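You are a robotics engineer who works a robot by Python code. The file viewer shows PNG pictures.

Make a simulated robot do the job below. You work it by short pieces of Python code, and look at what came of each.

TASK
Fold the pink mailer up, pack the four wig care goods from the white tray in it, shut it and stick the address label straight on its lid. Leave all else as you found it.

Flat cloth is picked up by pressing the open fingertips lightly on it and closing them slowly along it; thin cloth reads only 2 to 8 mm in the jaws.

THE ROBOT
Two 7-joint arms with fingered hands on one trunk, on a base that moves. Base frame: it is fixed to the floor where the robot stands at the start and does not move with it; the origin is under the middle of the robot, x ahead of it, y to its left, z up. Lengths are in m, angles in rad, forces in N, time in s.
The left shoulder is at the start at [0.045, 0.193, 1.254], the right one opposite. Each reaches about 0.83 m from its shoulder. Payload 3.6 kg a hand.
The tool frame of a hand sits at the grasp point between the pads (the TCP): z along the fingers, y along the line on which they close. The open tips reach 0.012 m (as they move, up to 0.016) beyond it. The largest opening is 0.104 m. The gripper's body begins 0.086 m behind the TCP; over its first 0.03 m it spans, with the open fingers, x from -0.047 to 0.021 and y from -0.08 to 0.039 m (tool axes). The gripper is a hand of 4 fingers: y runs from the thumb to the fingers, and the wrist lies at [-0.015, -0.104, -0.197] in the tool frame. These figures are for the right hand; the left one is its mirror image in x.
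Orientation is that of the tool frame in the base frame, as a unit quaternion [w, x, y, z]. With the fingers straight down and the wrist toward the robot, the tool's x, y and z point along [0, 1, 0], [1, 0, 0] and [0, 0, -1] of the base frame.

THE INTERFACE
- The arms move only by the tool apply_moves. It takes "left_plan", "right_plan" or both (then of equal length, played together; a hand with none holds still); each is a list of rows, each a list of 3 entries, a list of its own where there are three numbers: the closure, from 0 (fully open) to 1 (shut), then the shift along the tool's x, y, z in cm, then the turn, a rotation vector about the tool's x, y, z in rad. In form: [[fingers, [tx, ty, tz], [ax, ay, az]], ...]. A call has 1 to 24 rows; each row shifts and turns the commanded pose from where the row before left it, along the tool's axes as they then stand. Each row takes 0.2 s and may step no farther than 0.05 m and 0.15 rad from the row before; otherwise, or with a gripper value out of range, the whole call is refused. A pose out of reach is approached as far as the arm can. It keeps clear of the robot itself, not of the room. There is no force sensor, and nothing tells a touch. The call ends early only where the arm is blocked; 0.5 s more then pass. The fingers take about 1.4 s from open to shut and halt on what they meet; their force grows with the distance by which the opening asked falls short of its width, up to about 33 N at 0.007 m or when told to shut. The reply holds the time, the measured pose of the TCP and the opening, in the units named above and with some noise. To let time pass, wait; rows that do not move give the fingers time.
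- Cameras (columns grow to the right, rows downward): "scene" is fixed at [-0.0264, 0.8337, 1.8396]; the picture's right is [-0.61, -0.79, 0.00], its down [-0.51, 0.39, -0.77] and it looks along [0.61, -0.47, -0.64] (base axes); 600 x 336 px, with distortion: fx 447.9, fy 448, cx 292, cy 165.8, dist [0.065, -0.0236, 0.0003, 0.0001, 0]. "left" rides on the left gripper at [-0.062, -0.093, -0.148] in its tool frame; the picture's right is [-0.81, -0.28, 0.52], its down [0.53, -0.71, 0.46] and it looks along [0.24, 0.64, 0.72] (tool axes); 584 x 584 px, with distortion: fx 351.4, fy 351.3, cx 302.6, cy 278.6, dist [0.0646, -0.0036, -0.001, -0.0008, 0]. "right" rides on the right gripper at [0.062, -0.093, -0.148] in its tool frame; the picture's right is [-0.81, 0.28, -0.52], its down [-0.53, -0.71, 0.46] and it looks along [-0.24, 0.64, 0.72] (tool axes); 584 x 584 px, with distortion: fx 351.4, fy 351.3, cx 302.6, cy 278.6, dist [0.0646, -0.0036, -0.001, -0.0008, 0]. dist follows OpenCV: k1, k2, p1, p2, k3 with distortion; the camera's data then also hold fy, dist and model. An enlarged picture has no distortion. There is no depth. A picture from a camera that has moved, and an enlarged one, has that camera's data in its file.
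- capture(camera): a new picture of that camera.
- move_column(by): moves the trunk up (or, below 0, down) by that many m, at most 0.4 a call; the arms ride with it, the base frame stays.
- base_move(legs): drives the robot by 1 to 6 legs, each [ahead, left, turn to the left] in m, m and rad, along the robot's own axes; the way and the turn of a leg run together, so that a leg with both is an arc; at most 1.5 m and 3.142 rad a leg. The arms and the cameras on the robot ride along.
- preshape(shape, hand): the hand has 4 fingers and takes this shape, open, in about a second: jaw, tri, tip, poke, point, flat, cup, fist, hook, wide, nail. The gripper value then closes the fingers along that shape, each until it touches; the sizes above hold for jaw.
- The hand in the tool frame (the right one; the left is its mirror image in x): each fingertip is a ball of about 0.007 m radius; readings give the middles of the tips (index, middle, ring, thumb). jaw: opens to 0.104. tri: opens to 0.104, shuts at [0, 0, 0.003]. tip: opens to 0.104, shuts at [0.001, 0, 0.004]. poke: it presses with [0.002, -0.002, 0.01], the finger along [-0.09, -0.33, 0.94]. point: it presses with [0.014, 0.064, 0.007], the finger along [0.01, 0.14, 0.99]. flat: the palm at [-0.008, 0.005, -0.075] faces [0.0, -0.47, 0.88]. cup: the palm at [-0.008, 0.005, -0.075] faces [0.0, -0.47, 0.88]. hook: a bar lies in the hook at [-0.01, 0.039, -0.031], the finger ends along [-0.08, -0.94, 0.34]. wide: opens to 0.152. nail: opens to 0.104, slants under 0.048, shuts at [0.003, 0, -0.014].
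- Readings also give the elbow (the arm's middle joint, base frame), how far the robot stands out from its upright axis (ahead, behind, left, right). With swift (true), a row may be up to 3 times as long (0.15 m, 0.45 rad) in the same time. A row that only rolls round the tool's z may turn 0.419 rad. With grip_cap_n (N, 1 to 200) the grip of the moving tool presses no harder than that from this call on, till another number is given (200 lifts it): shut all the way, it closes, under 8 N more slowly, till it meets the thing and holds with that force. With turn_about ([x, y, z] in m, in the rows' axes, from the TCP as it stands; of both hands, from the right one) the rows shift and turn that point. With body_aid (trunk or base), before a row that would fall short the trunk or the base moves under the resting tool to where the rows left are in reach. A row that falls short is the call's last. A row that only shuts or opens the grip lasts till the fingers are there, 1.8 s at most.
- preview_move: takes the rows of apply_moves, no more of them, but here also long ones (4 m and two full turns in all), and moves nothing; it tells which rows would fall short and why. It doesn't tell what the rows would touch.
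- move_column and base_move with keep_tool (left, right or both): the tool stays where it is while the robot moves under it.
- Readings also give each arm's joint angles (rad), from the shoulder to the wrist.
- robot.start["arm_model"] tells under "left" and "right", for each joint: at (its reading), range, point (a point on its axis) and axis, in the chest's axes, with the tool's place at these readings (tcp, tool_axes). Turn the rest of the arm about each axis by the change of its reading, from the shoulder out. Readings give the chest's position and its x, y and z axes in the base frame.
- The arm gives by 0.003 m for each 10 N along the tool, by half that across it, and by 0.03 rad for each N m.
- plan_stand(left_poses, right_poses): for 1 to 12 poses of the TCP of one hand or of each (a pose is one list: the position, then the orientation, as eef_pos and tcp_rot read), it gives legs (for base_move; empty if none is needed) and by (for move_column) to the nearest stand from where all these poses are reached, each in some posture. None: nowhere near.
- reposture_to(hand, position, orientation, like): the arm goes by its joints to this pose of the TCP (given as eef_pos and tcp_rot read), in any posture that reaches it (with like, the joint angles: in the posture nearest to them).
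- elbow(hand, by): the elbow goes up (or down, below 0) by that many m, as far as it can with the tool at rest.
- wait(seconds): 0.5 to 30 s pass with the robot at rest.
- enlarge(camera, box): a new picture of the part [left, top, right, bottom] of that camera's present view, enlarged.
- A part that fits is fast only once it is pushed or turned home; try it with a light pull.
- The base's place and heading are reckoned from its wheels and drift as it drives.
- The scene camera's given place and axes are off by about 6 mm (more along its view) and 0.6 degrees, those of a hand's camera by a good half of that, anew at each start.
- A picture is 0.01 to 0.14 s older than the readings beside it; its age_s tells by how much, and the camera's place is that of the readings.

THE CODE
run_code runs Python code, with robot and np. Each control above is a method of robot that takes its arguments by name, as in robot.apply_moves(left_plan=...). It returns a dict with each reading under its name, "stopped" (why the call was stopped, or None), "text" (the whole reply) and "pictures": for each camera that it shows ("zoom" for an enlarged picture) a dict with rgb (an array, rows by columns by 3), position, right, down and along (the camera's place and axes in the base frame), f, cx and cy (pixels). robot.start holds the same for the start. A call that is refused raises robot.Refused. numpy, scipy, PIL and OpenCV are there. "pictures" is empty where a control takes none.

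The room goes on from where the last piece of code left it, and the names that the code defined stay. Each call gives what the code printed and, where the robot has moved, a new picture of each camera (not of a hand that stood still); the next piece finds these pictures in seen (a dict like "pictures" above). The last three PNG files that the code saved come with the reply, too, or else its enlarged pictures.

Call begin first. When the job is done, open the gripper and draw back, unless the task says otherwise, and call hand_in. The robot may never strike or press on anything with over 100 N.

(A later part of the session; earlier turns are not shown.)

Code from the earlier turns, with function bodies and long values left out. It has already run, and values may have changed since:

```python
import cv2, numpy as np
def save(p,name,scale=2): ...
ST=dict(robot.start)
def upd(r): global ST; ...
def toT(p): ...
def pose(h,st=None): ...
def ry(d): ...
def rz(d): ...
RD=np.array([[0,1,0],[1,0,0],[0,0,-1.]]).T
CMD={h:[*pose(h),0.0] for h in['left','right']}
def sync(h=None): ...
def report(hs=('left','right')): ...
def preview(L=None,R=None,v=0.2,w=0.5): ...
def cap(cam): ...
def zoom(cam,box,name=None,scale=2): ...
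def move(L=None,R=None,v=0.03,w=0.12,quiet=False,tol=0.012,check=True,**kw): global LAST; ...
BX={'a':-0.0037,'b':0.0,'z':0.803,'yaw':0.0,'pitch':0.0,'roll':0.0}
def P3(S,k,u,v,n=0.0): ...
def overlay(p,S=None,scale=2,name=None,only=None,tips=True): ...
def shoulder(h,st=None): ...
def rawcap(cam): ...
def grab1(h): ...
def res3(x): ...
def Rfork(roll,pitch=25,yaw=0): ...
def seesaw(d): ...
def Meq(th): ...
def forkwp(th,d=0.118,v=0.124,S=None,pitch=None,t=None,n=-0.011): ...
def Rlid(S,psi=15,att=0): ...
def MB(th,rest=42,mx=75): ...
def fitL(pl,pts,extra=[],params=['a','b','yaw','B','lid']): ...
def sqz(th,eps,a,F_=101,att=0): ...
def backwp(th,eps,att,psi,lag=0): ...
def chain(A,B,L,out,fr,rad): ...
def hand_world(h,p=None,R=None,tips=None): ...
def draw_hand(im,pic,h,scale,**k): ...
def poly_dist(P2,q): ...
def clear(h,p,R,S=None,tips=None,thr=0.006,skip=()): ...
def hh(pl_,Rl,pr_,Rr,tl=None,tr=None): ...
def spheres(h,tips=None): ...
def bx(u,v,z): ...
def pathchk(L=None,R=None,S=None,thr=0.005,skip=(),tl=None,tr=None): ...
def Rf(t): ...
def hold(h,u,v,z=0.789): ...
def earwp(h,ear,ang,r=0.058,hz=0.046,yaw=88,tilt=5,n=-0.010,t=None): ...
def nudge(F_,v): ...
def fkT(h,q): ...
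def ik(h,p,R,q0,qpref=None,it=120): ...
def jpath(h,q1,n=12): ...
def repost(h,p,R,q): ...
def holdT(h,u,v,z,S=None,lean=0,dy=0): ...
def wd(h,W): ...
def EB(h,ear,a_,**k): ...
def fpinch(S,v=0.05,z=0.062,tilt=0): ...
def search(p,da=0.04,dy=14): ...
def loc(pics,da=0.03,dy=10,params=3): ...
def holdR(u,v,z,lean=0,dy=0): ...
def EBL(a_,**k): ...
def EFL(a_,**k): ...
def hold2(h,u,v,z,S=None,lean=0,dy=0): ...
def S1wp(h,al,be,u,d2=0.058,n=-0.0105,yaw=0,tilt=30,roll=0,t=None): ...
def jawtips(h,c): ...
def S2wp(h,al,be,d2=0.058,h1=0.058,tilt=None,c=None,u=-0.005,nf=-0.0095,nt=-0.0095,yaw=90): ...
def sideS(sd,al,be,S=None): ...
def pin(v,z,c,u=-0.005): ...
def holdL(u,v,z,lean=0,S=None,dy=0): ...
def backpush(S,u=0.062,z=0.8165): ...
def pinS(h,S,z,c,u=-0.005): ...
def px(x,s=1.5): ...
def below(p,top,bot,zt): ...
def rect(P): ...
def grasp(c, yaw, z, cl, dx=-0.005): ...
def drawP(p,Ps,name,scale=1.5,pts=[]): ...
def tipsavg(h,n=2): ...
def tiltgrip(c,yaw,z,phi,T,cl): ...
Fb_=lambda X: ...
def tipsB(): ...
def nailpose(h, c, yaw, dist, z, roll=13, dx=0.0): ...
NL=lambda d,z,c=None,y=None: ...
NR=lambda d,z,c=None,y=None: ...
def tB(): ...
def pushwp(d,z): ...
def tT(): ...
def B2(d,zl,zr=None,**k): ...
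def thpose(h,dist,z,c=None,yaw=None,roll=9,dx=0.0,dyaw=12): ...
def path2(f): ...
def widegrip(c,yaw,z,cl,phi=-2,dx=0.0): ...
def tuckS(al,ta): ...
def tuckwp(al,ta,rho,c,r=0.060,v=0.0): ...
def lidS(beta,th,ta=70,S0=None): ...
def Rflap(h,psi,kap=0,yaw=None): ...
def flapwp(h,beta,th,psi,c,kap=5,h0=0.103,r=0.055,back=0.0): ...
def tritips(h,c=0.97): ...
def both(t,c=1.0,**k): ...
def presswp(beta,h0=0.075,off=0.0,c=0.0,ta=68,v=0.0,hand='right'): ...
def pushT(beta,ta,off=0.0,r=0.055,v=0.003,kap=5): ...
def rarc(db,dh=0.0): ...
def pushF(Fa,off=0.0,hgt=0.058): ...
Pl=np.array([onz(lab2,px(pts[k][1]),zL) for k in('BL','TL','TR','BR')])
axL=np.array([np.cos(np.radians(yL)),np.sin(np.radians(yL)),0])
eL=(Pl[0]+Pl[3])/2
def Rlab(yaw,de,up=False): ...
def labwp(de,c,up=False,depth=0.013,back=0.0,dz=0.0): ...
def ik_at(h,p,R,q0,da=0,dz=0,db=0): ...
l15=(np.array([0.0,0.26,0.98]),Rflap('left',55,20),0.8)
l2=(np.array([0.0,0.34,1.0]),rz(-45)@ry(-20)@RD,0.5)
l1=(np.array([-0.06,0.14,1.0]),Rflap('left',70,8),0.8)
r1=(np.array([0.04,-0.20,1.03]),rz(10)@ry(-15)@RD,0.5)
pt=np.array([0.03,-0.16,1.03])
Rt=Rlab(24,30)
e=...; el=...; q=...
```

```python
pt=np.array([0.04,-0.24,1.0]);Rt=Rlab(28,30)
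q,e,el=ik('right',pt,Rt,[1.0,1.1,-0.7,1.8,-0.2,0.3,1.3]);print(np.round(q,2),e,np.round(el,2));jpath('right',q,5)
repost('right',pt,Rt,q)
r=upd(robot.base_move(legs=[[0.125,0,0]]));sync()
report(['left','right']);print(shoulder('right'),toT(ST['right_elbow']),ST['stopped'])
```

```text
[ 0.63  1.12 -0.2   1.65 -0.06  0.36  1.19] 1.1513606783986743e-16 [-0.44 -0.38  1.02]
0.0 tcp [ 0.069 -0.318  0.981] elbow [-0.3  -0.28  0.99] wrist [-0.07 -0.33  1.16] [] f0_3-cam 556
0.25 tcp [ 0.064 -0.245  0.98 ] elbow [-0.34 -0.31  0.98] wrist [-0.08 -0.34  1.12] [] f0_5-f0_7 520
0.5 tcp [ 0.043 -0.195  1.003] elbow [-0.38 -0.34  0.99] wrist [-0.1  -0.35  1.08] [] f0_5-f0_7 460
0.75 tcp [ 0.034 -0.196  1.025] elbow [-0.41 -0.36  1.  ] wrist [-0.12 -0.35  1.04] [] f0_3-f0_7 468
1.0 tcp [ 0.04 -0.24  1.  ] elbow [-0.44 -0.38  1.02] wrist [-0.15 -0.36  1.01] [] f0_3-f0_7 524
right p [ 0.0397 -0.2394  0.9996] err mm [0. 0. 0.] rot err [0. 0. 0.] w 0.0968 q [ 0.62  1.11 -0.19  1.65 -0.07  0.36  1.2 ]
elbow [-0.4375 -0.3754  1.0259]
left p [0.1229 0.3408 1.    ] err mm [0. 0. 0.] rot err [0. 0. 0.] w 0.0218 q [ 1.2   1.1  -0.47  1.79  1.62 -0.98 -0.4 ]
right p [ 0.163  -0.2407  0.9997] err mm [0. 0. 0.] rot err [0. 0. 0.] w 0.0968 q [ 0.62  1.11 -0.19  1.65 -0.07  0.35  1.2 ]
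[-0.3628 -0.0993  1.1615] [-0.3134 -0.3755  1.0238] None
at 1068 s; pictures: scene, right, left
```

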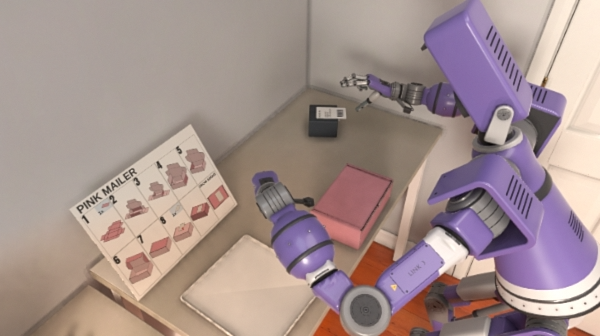

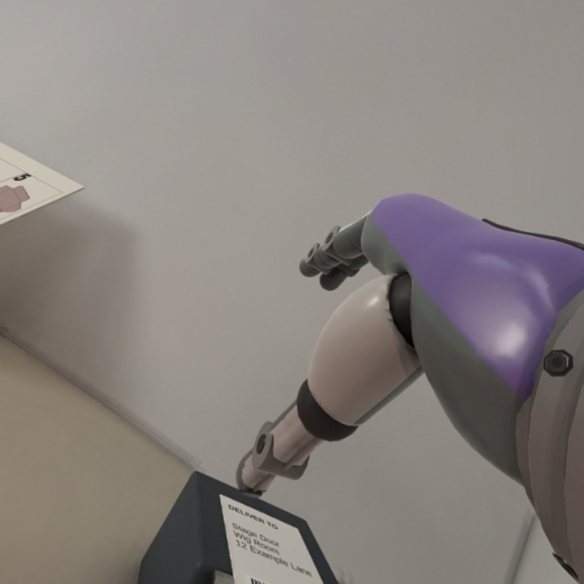

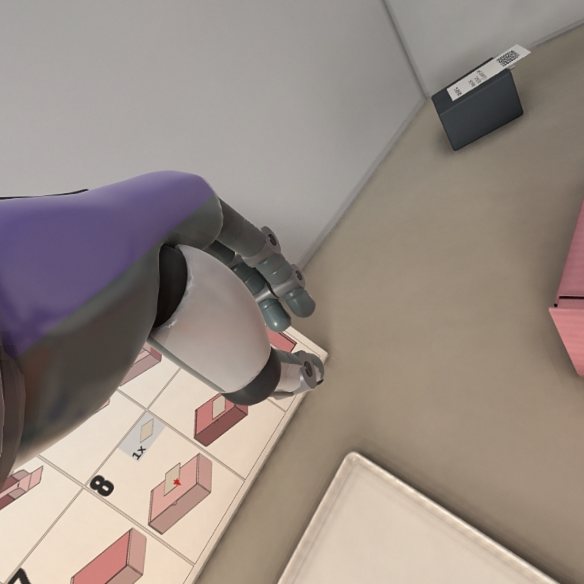

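```python
r=upd(robot.move_column(by=-0.04));sync();report(['left','right']);print(shoulder('right'))
CMD['right'][2]=0.0
DE=28
W=[labwp(DE,0.7,back=0.045,dz=0.07),labwp(DE,0.7,back=0.04)]
wd('right',W+[labwp(DE,0.7)]);pathchk(R=W,thr=0.03,tr=tritips('right',0.7))
print(preview(R=W+[labwp(DE,0.7)])[:200])
move(R=[W[0]],v=0.02,grip_cap_n=12);print(toT(ST['right_elbow']))
move(R=[W[1]],v=0.015);print(toT(ST['right_elbow']))
pl=cap('left');pr=cap('right')
drawP(pr,[Pl],'r.png');drawP(pl,[Pl],'l.png')
```

```text
left p [0.123  0.3408 0.9597] err mm [0. 0. 0.] rot err [0. 0. 0.] w 0.0218 q [ 1.13  1.   -0.27  1.82  1.53 -1.11 -0.39]
right p [ 0.1627 -0.2402  0.9609] err mm [0. 0. 0.] rot err [0. 0. 0.] w 0.0968 q [ 0.65  1.17 -0.22  1.68  0.14  0.35  1.02]
[-0.3561 -0.0991  1.1239]
right wrist/dist ['[-0.01 -0.45  0.95] 0.519', '[-0.01 -0.45  0.88] 0.548', '[ 0.03 -0.43  0.88] 0.560']
clear: {'r:table': (29.0, 'wrist', '9/9')} hands f0_5-f0_7 530
every row is in reach
right fingertips at the last pose, as now bent (base frame): [[1.025, -0.181, 0.928], [1.038, -0.191, 0.928], [0.996, -0.266, 0.898], [0.995, -0.229, 0.825]]
right p [ 0.1756 -0.3275  0.9472] err mm [-0.1  0.8 -1.5] rot err [-0.  -0.1  0.1] w 0.0348 q [ 0.84  1.16 -0.36  1.26  0.08  0.71  1.13]
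[-0.2887 -0.3801  1.0024]
right p [ 0.1823 -0.3266  0.8781] err mm [ 2.1 -0.7 -0.6] rot err [ 0.  -0.1  0. ] w 0.0335 q [ 0.89  1.   -0.42  1.06  0.02  0.84  1.05]
[-0.27   -0.3572  0.966 ]
at 1075 s; pictures: scene, right, left, r.png, l.png
```

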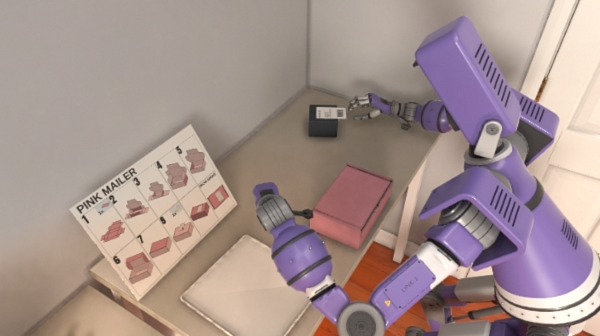

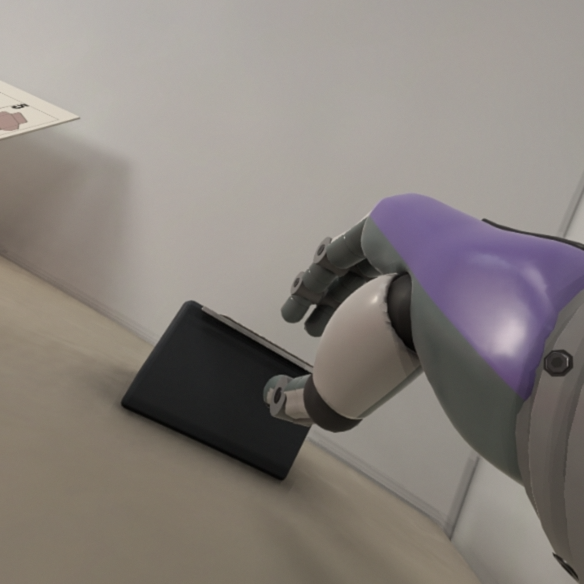

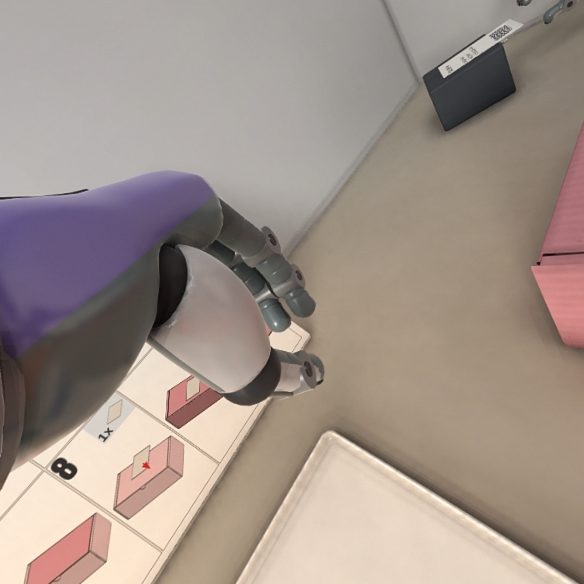

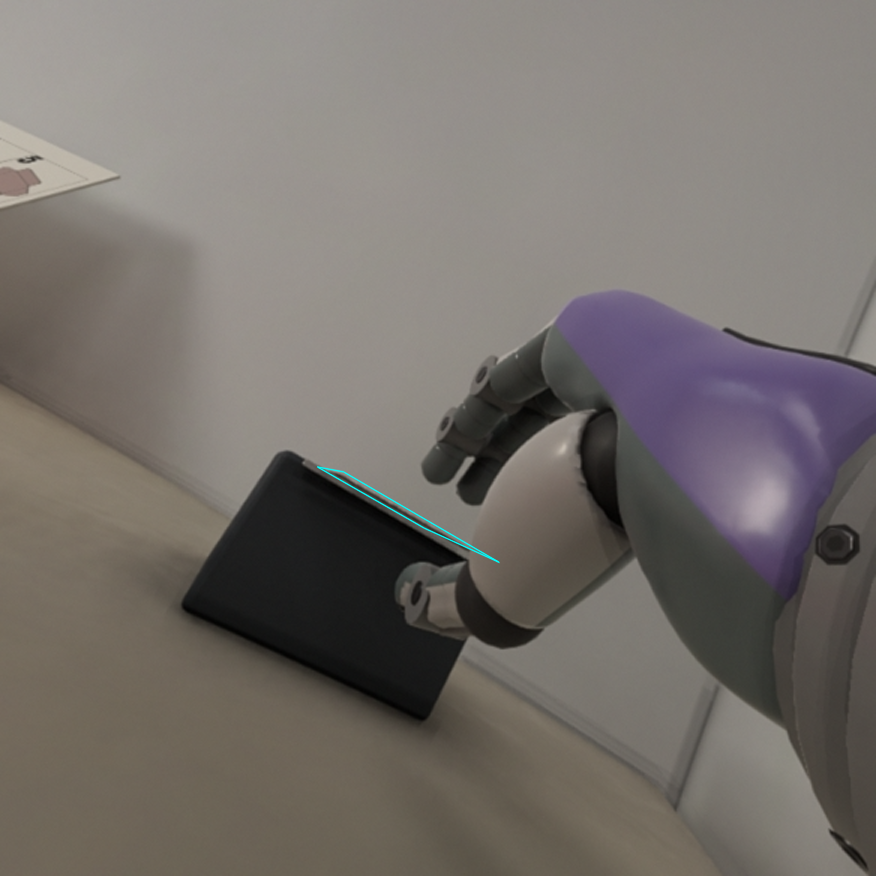

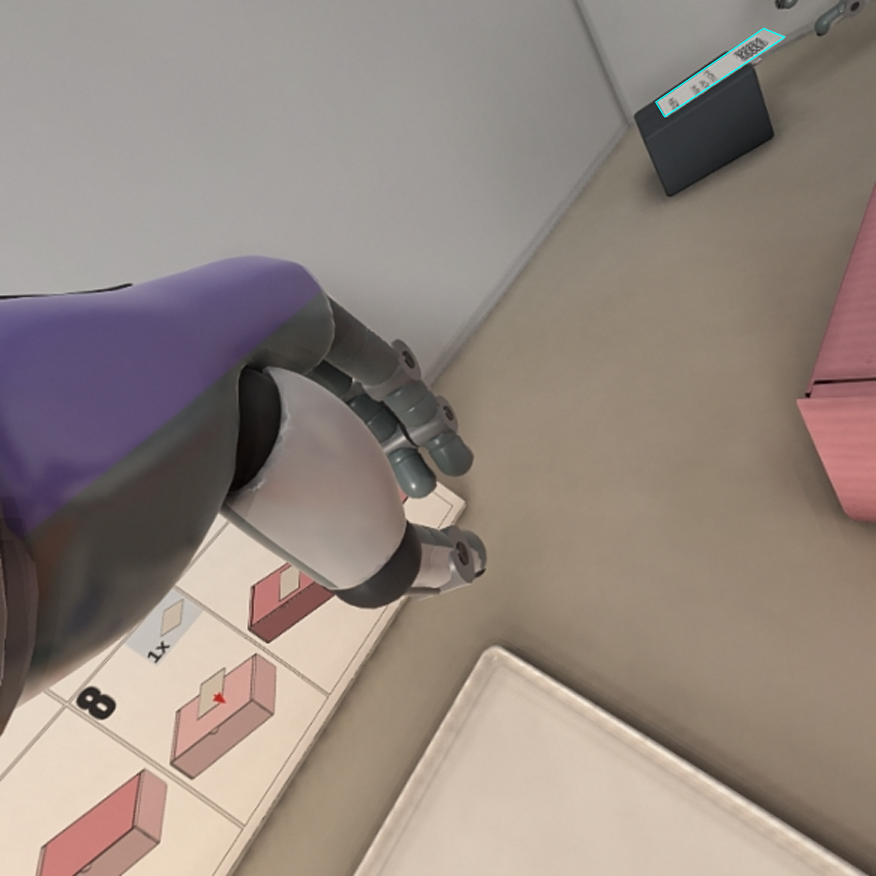

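```python
move(R=[labwp(DE,0.7,depth=0.014,dz=0.0005)],v=0.01,quiet=True)
move(R=[(None,None,0.9)],grip_cap_n=12)
T=tipsavg('right');p,R=pose('right')
print([np.round([ (p+R@t-eL)@axL,(p+R@t-eL)@np.cross([0,0,1],axL),(p+R@t-eL)[2]],4) for t in T])
za=zoom('left',[440,0,560,100],'za.png',1.5)
zb=zoom('right',[190,260,370,440],'zb.png',1.5)
zs=zoom('scene',[305,88,385,140],'zs.png',1.5)
```

```text
right p [ 0.2167 -0.3079  0.8761] err mm [ 0.5 -1.5 -3.1] rot err [ 0.  -0.2 -0. ] w 0.0095 q [ 1.05  0.92 -0.5   0.95 -0.06  0.82  1.08]
[array([0.0207, 0.0076, 0.0084]), array([ 0.0201, -0.0106,  0.0083]), array([-0.0409, -0.0266,  0.0193]), array([ 0.0079, -0.0011, -0.014 ])]
at 1079 s; pictures: scene, right, za.png, zb.png, zs.png
```

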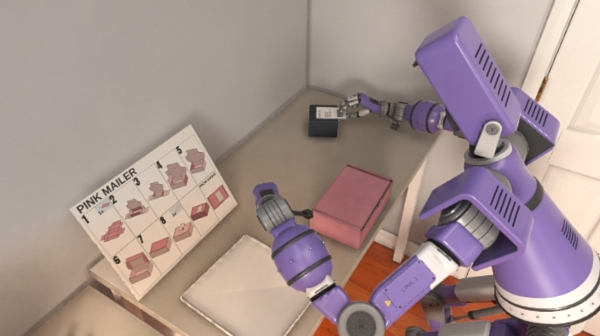

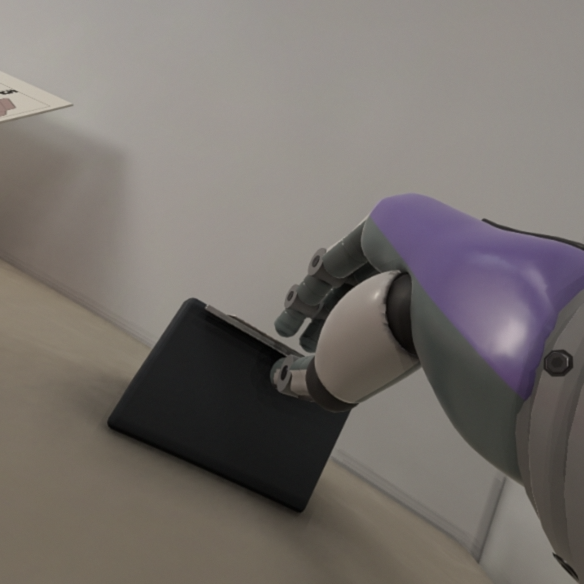

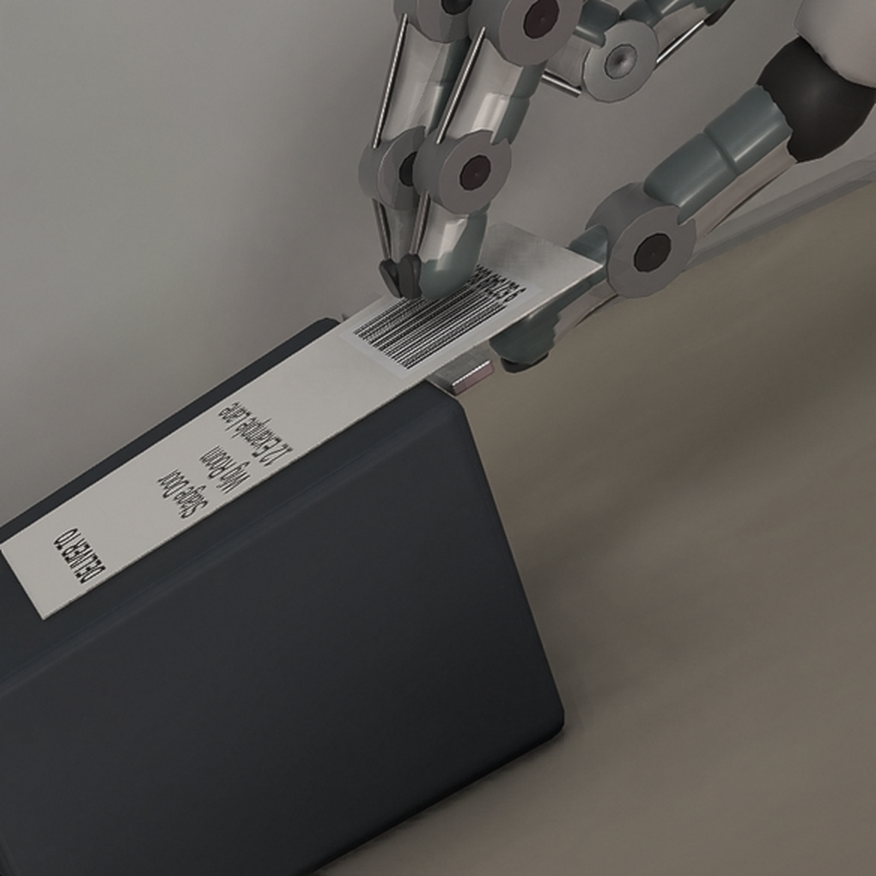

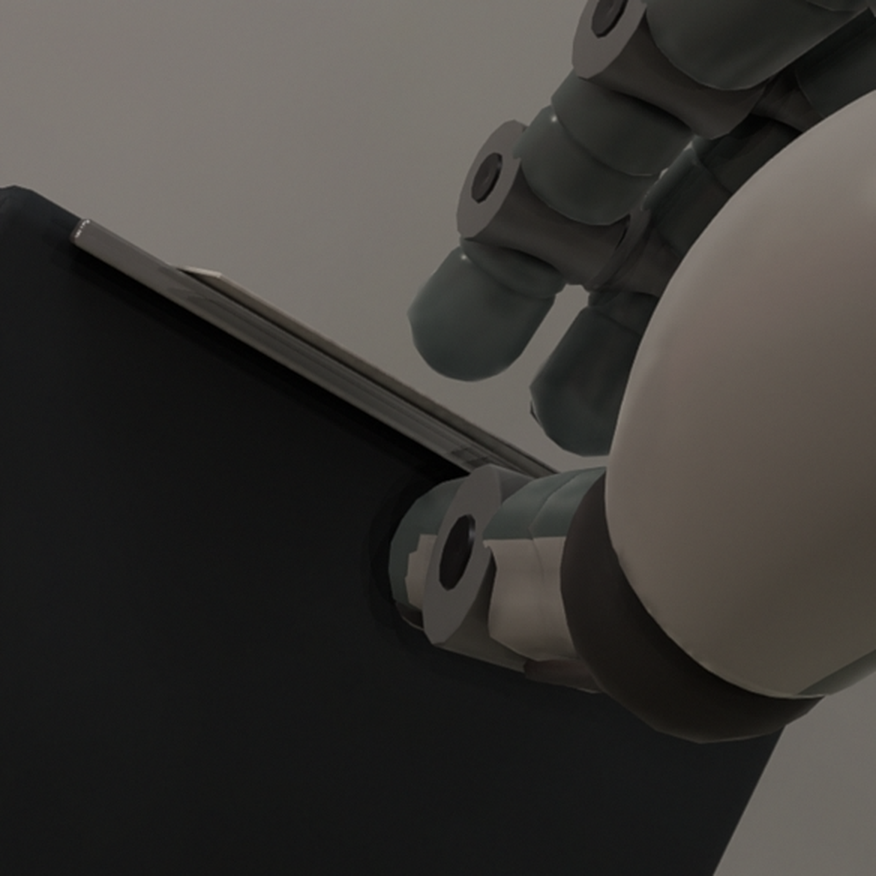

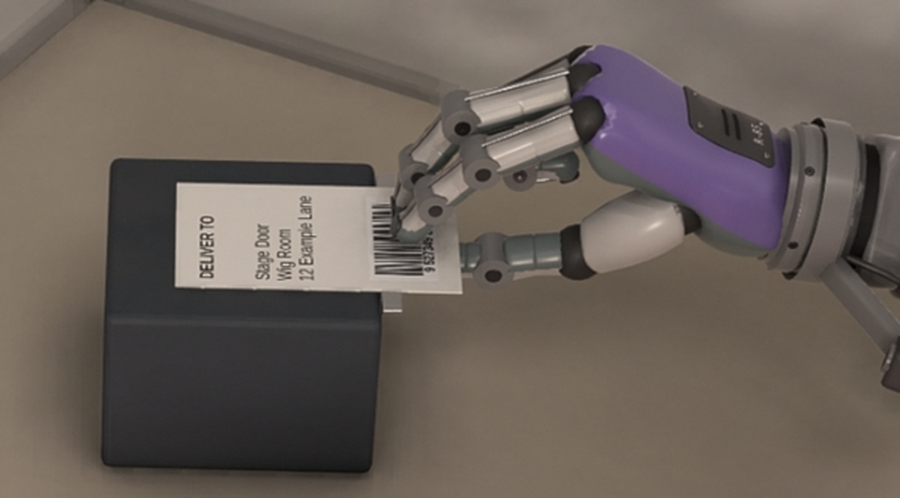

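```python
move(R=[(CMD['right'][0]+np.array([0,0,0.002]),None,0.9)],v=0.005)
move(R=[(None,None,1.0)],grip_cap_n=12)
T=tipsavg('right');p,R=pose('right')
print([np.round([ (p+R@t-eL)@axL,(p+R@t-eL)@np.cross([0,0,1],axL),(p+R@t-eL)[2]],4) for t in T])
za=zoom('left',[420,0,560,120],'za.png',1.5)
zs=zoom('scene',[305,88,385,140],'zs.png',1.5)
```

```text
right p [ 0.2179 -0.3069  0.8809] err mm [ 1.7 -0.4 -0.3] rot err [ 0.  -0.2 -0. ] w 0.0101 q [ 1.05  0.92 -0.5   0.96 -0.06  0.82  1.08]
right p [ 0.2177 -0.307   0.8808] err mm [ 1.5 -0.6 -0.4] rot err [ 0.  -0.2 -0. ] w 0.0008 q [ 1.05  0.92 -0.5   0.96 -0.06  0.82  1.08]
[array([0.0172, 0.0073, 0.0079]), array([ 0.018 , -0.0101,  0.0091]), array([-0.0473, -0.0256,  0.0282]), array([ 0.01  , -0.0001, -0.0022])]
at 1081 s; pictures: scene, right, za.png, zs.png
```

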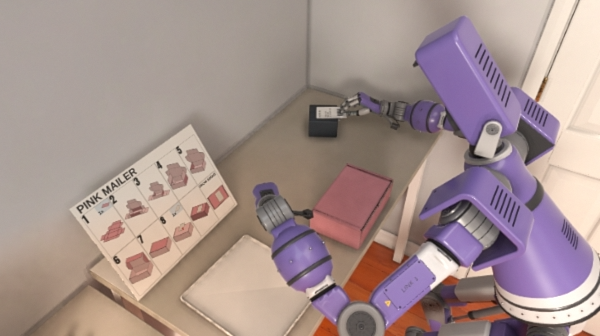

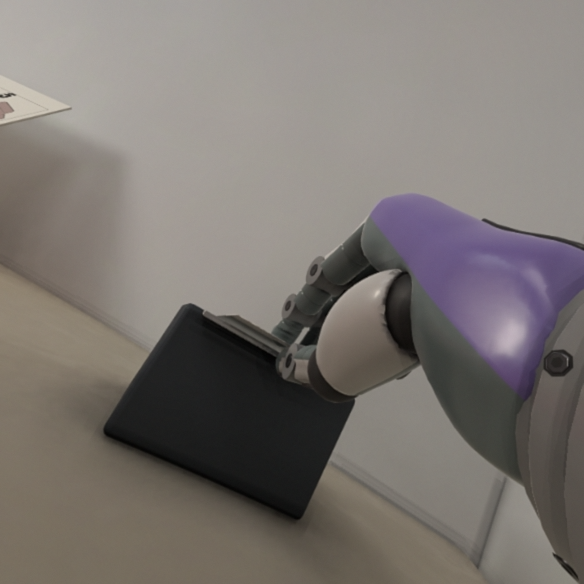

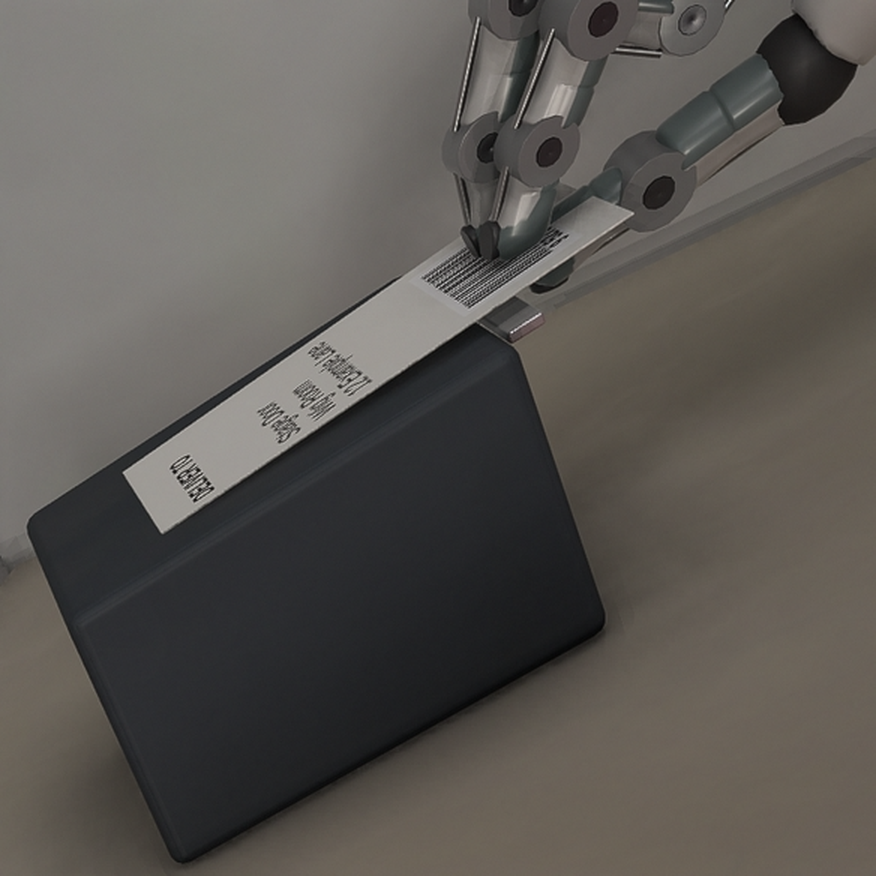

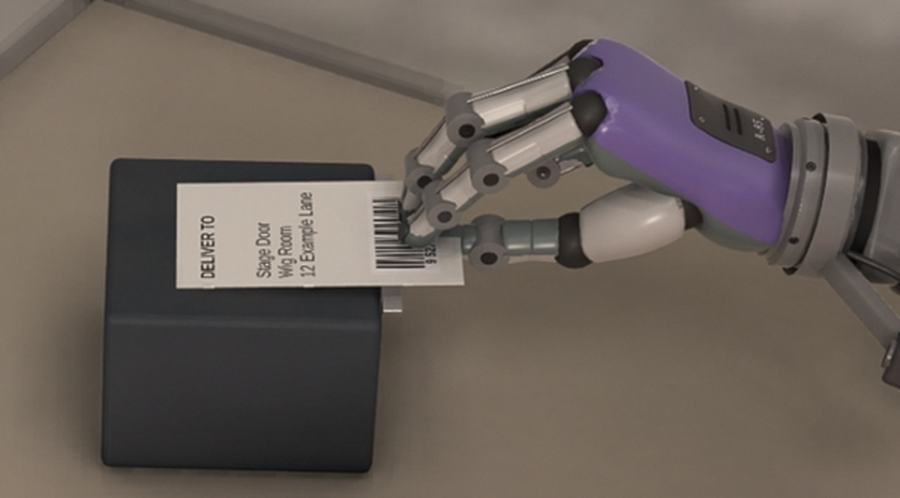

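```python
p0=CMD['right'][0].copy()
move(R=[(p0+np.array([0,0,0.012]),None,1.0)],v=0.004,quiet=True)
za0=zoom('left',[420,0,560,120],'za0.png',1.5)
move(R=[(p0+np.array([0,0,0.07])-axL*0.005,None,1.0)],v=0.008)
zs=zoom('scene',[305,80,385,135],'zs.png',1.5)
pr=cap('right');save(pr,'r.png',1.5)
```

```text
right p [ 0.2129 -0.3098  0.9498] err mm [ 1.1 -1.  -1.4] rot err [ 0.  -0.2 -0. ] w 0.0001 q [ 1.03  1.07 -0.48  1.19 -0.03  0.67  1.19]
at 1084 s; pictures: scene, right, za0.png, zs.png, r.png
```

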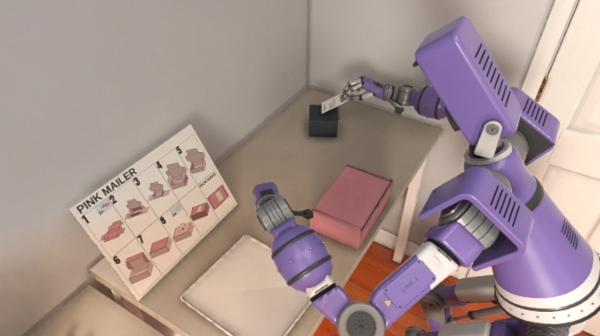

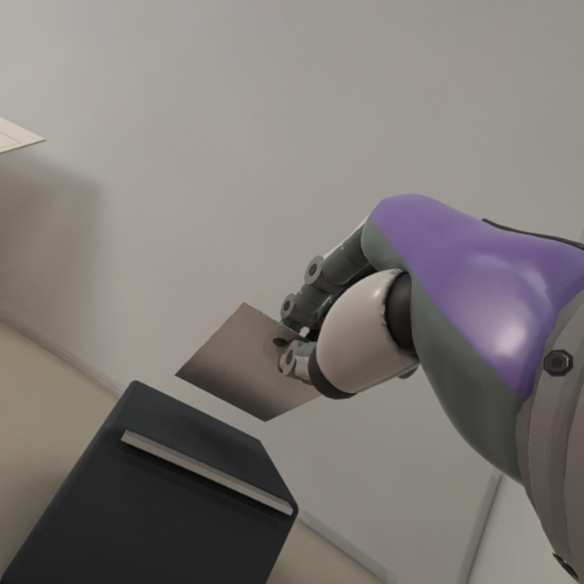

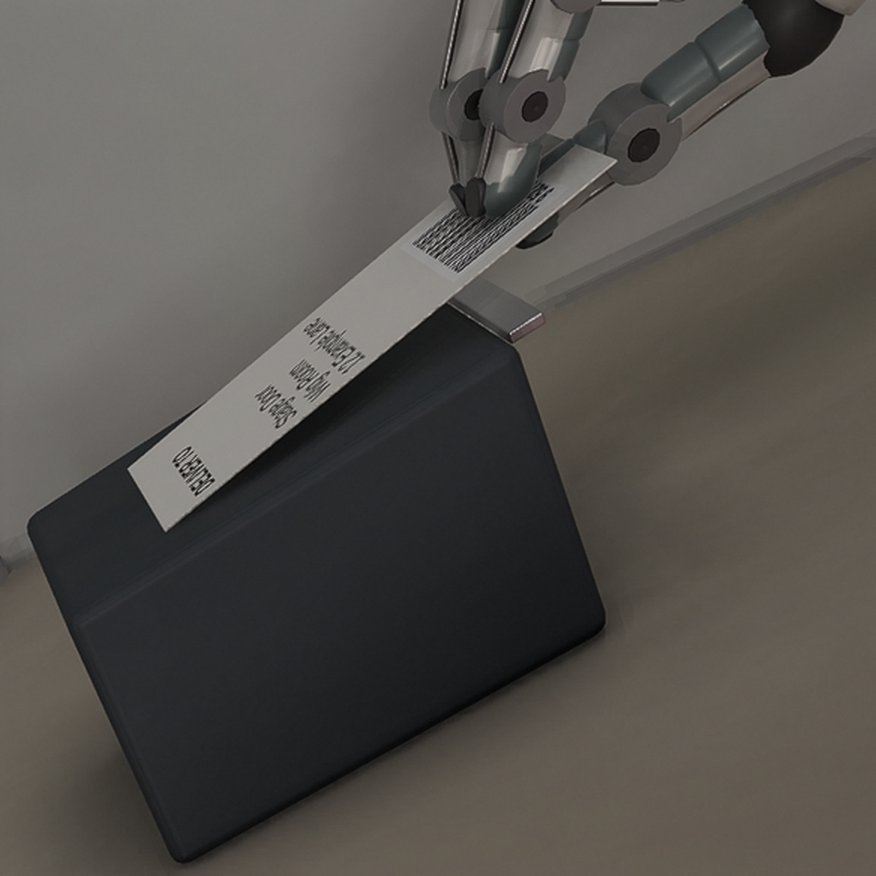

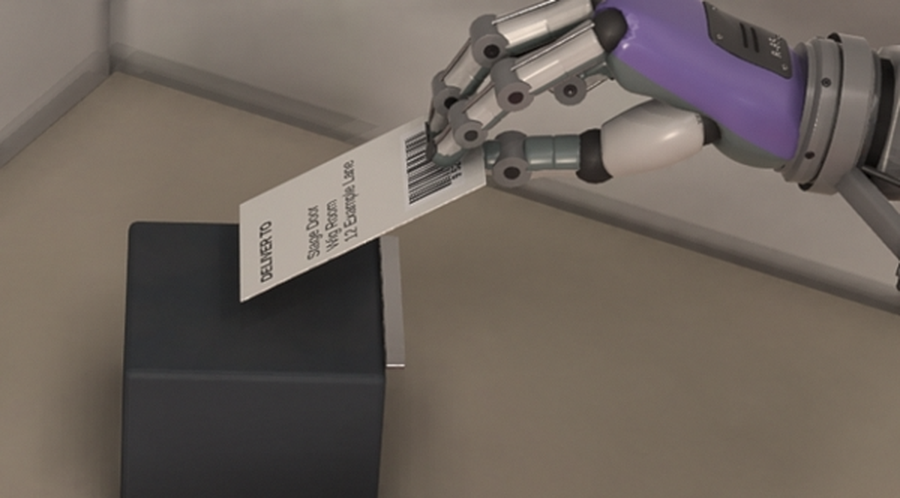

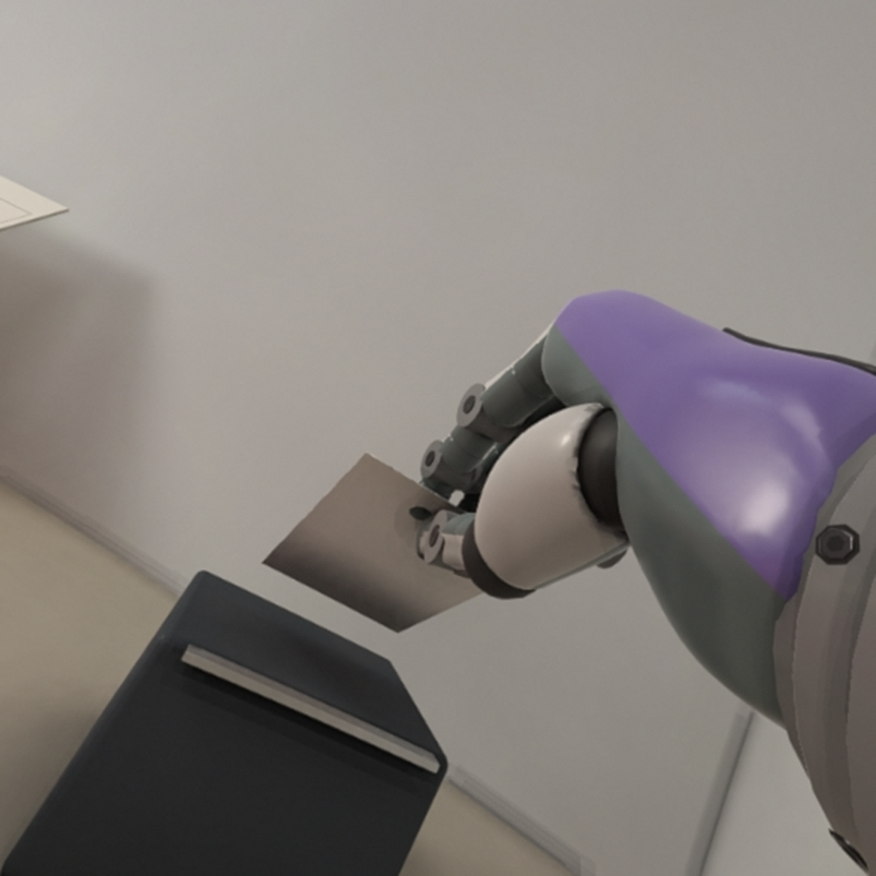

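```python
W=[(np.array([0.19,-0.29,0.99]),Rlab(25,24),1.0),(np.array([0.13,-0.15,0.99]),Rlab(12,24),1.0)]
wd('right',W);print(preview(R=W)[:200])
move(R=W,v=0.02,w=0.06);print(toT(ST['right_elbow']))
r=upd(robot.move_column(by=0.04));c=CMD['right'][2];sync();print(ST['stopped'],CMD['right'][2])
r=upd(robot.base_move(legs=[[-0.125,0,0]]));sync();print(ST['stopped'],CMD['right'][2],CMD['left'][2])
report(['left','right']);print(shoulder('right'))
```

```text
right wrist/dist ['[-0.01 -0.4   0.97] 0.484', '[-0.08 -0.21  0.97] 0.329']
every row is in reach
right fingertips at the last pose, as now bent (base frame): [[0.874, -0.084, 0.992], [0.885, -0.098, 0.992], [0.837, -0.15, 1.012], [0.875, -0.094, 0.983]]
right p [ 0.1298 -0.1499  0.9881] err mm [-0.2  0.1 -1.9] rot err [ 0.1 -0.3  0.1] w 0.0004 q [ 0.46  0.67  0.03  2.19 -0.03 -0.24  0.72]
[-0.3437 -0.2914  0.8773]
None 1.0
None 1.0 0.8
left p [-0.0021  0.3412  0.9992] err mm [0. 0. 0.] rot err [0. 0. 0.] w 0.0218 q [ 1.09  0.94 -0.23  1.79  1.49 -1.16 -0.4 ]
right p [ 0.0052 -0.1492  1.0278] err mm [0. 0. 0.] rot err [0. 0. 0.] w 0.0002 q [ 0.45  0.63  0.04  2.16  0.18 -0.25  0.48]
[-0.4853 -0.0994  1.1617]
at 1089 s; pictures: scene, right, left
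```

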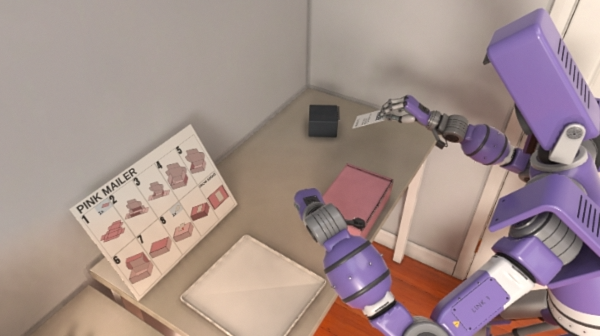

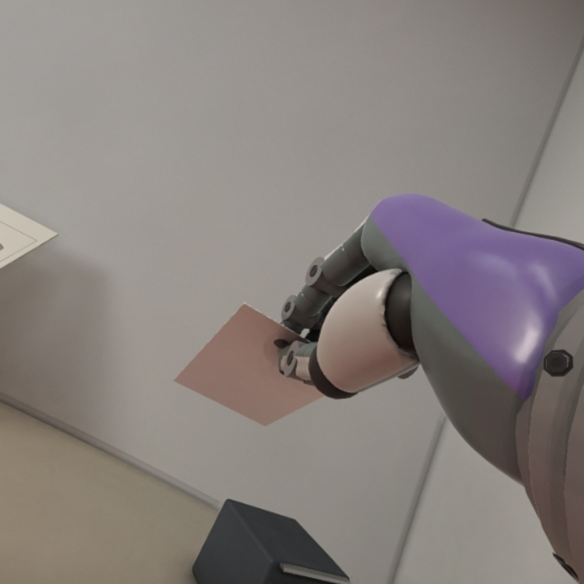

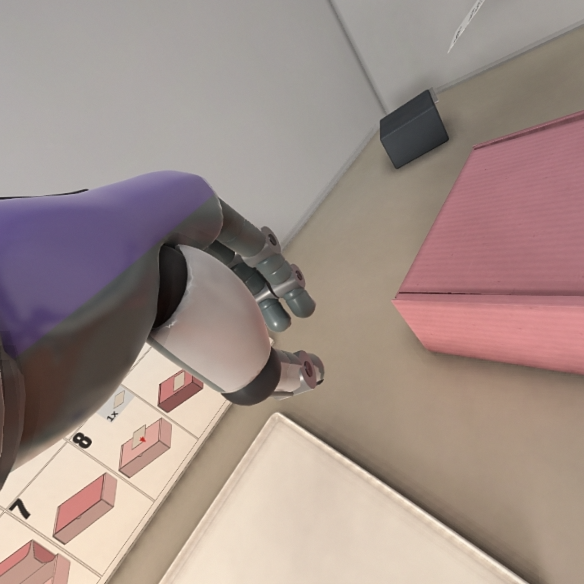

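```python
Xp=P3(BX,'base',-0.043,-0.0196,0);print(Xp)
W=[(np.array([-0.03,-0.02,1.0]),Rlab(5,26),1.0),(np.array([Xp[0],Xp[1],0.975]),Rlab(BX['yaw'],28),1.0)]
Lv=(np.array([0.06,0.17,1.0]),rz(-80)@RD,0.0)
wd('right',W);wd('left',[Lv]);pathchk(L=[Lv,Lv],R=W,thr=0.03)
print(preview(R=W,L=[Lv,Lv])[:200])
move(R=W,v=0.02,w=0.06);print(toT(ST['right_elbow']))
move(L=[Lv],v=0.025)
pl=cap('left');pr=cap('right');overlay(pl,BX,1.5,'l.png',only=['lid','base']);overlay(pr,BX,1.5,'r.png',only=['lid','base']);None
```

```text
[-0.0598  0.0715  0.8026]
right wrist/dist ['[-0.25 -0.05  0.99] 0.293', '[-0.28  0.05  0.98] 0.313']
left wrist/dist ['[0.06 0.28 1.2 ] 0.545']
clear: {} hands f0_5-f0_7 115
every row is in reach
left fingertips at the last pose, as now bent (base frame): [[0.698, 0.162, 0.996], [0.713, 0.17, 0.996], [0.714, 0.199, 1.055], [0.687, 0.196, 0.997]]
right fingertips at the la
right p [-0.0586  0.0721  0.9764] err mm [1.3 0.6 1.4] rot err [ 0.  -0.   0.1] w 0.0002 q [ 0.52  0.21 -0.74  2.25 -1.08 -0.85  0.98]
[-0.456  -0.1462  0.8496]
left p [0.0593 0.1715 1.0001] err mm [-0.7  1.5  0.1] rot err [-0.2  0.1  0.1] w 0.0979 q [ 1.76  0.33 -0.72  1.08  1.4  -1.6  -0.82]
at 1096 s; pictures: scene, right, left, l.png, r.png
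```

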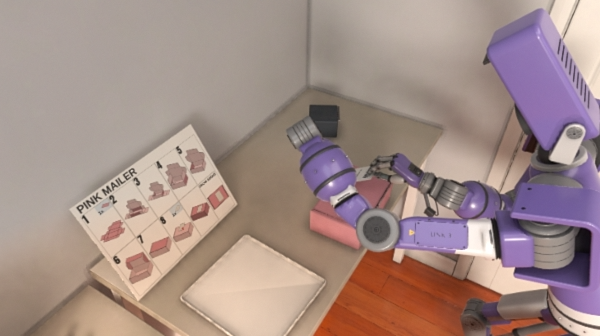

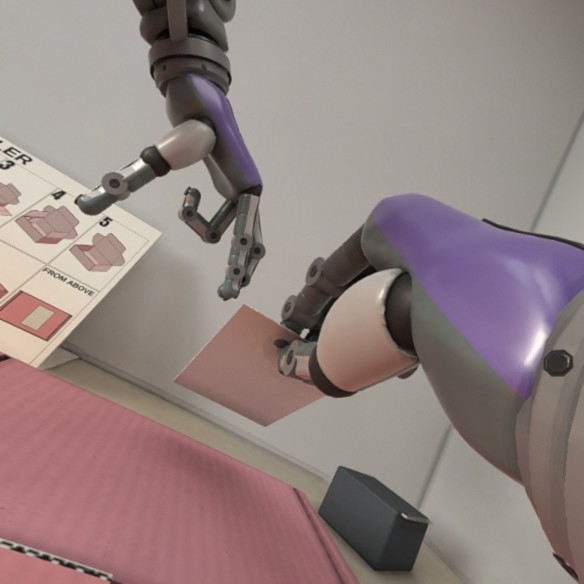

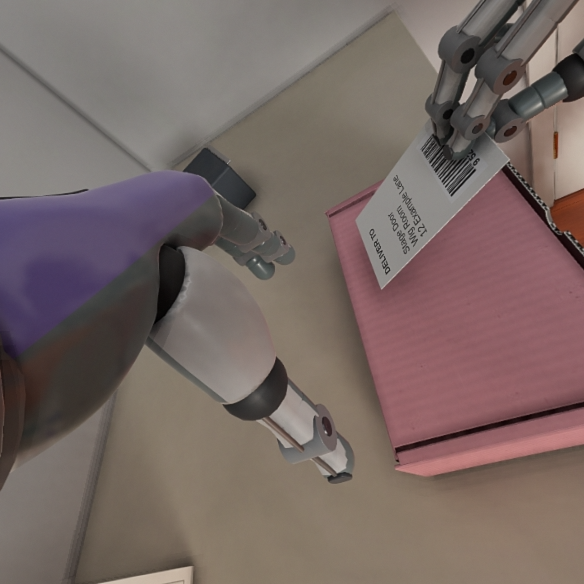

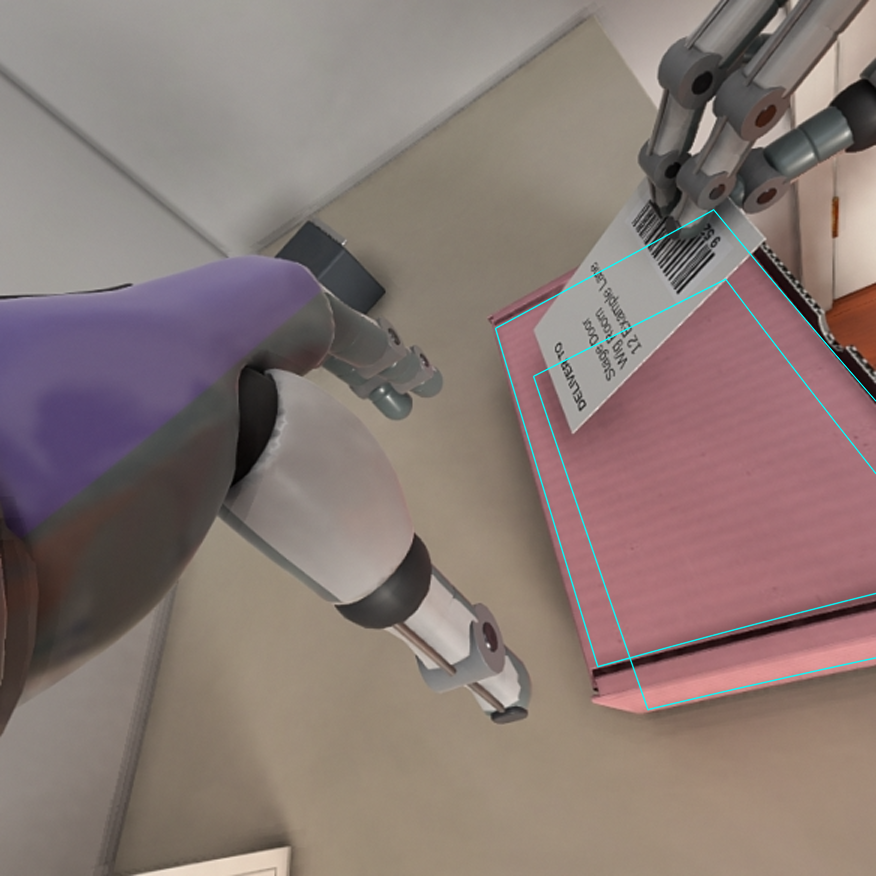

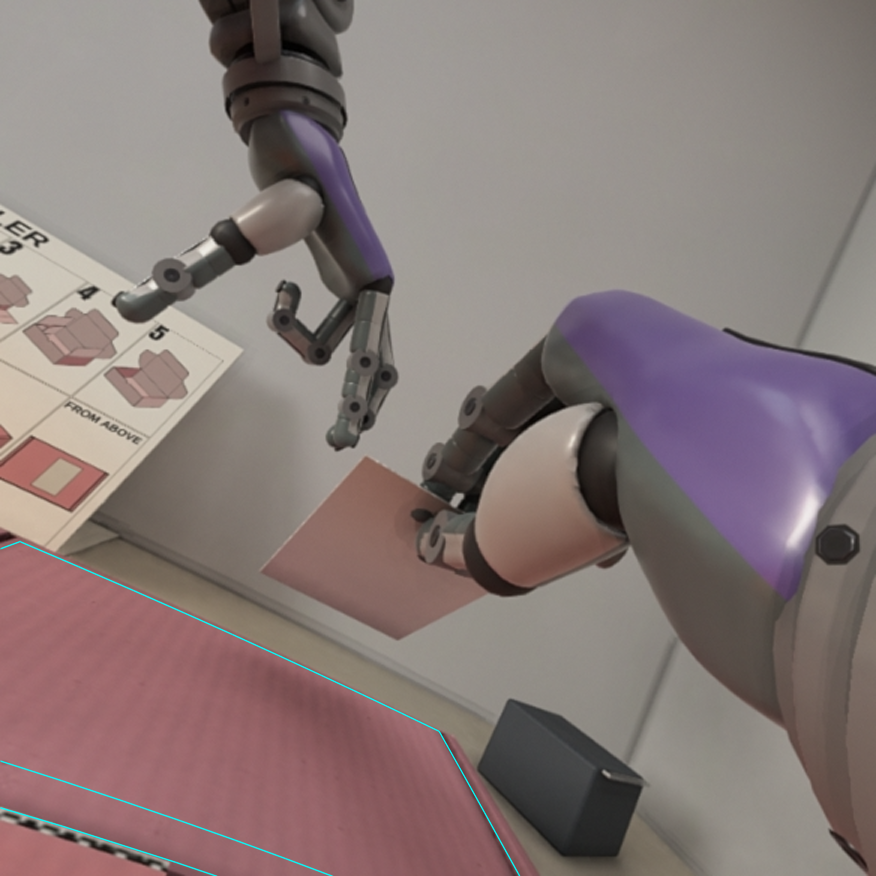

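```python
Lv=(np.array([0.035,0.17,1.01]),rz(-95)@RD,0.0)
move(L=[Lv],v=0.025)
pl=cap('left')
za=zoom('left',[230,120,584,500],'za.png',1.5)
zb=zoom('right',[150,270,350,450],'zb.png',1.5)
```

```text
left p [0.0352 0.1699 1.0103] err mm [ 0.2 -0.1  0.3] rot err [-0.2 -0.2  0.1] w 0.0979 q [ 1.78  0.32 -0.71  1.06  1.49 -1.74 -1.02]
at 1100 s; pictures: scene, left, za.png, zb.png
```

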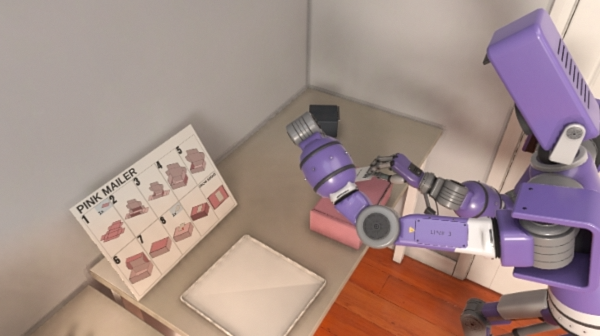

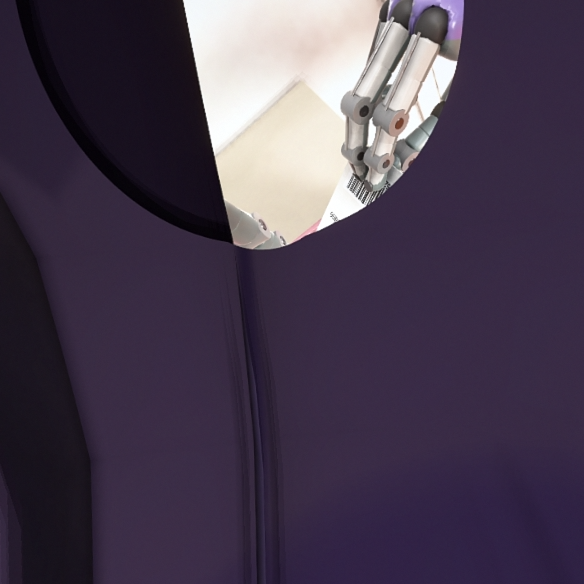

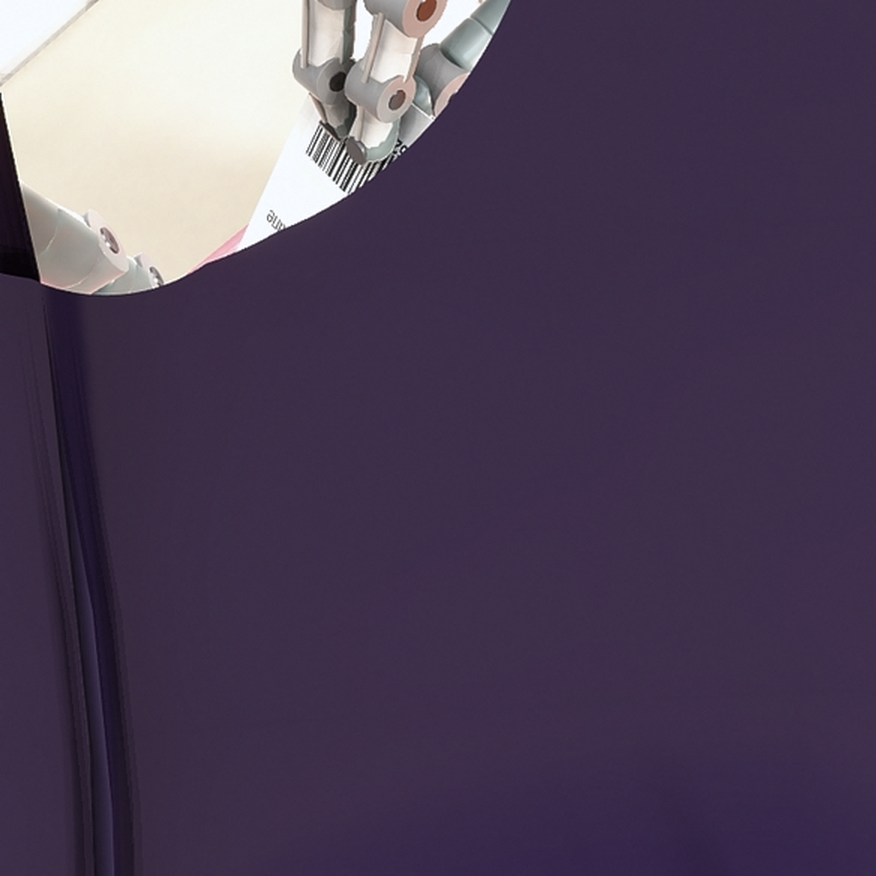

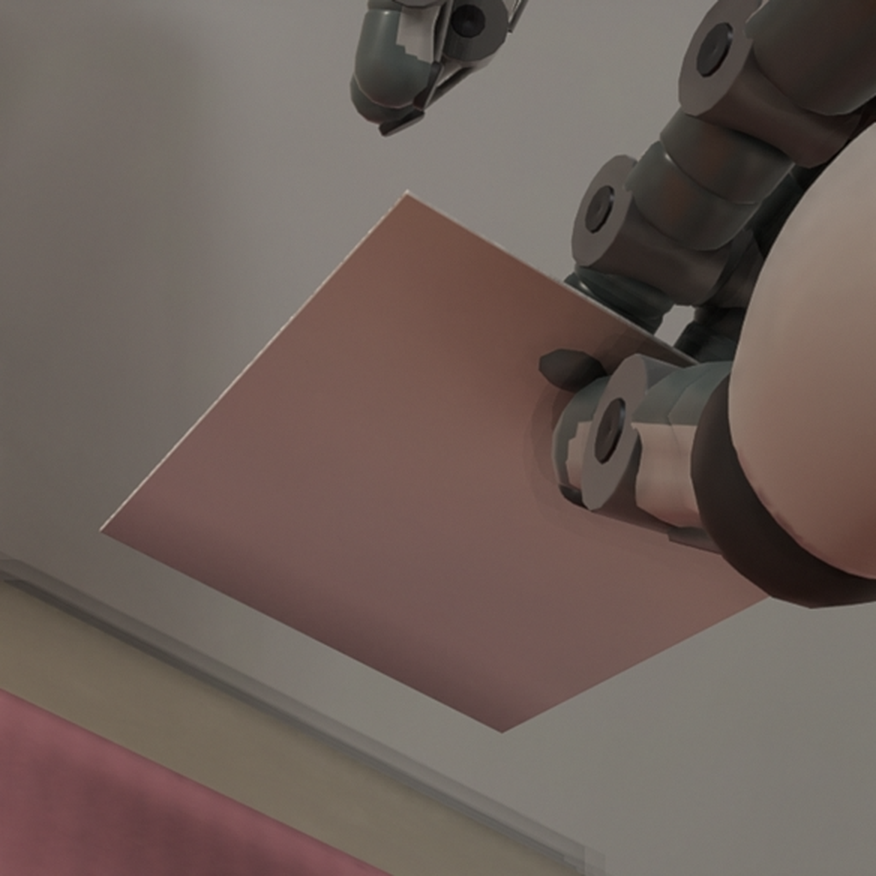

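```python
Lv=(np.array([0.03,0.19,1.0]),rz(-75)@RD,0.0)
move(L=[Lv],v=0.025)
pl=cap('left')
za=zoom('left',[230,60,584,460],'za.png',1.5)
```

```text
left p [0.0306 0.1905 1.    ] err mm [0.6 0.5 0. ] rot err [0.  0.1 0.4] w 0.0979 q [ 1.66  0.45 -0.67  1.34  1.39 -1.61 -0.64]
at 1103 s; pictures: scene, left, za.png
```

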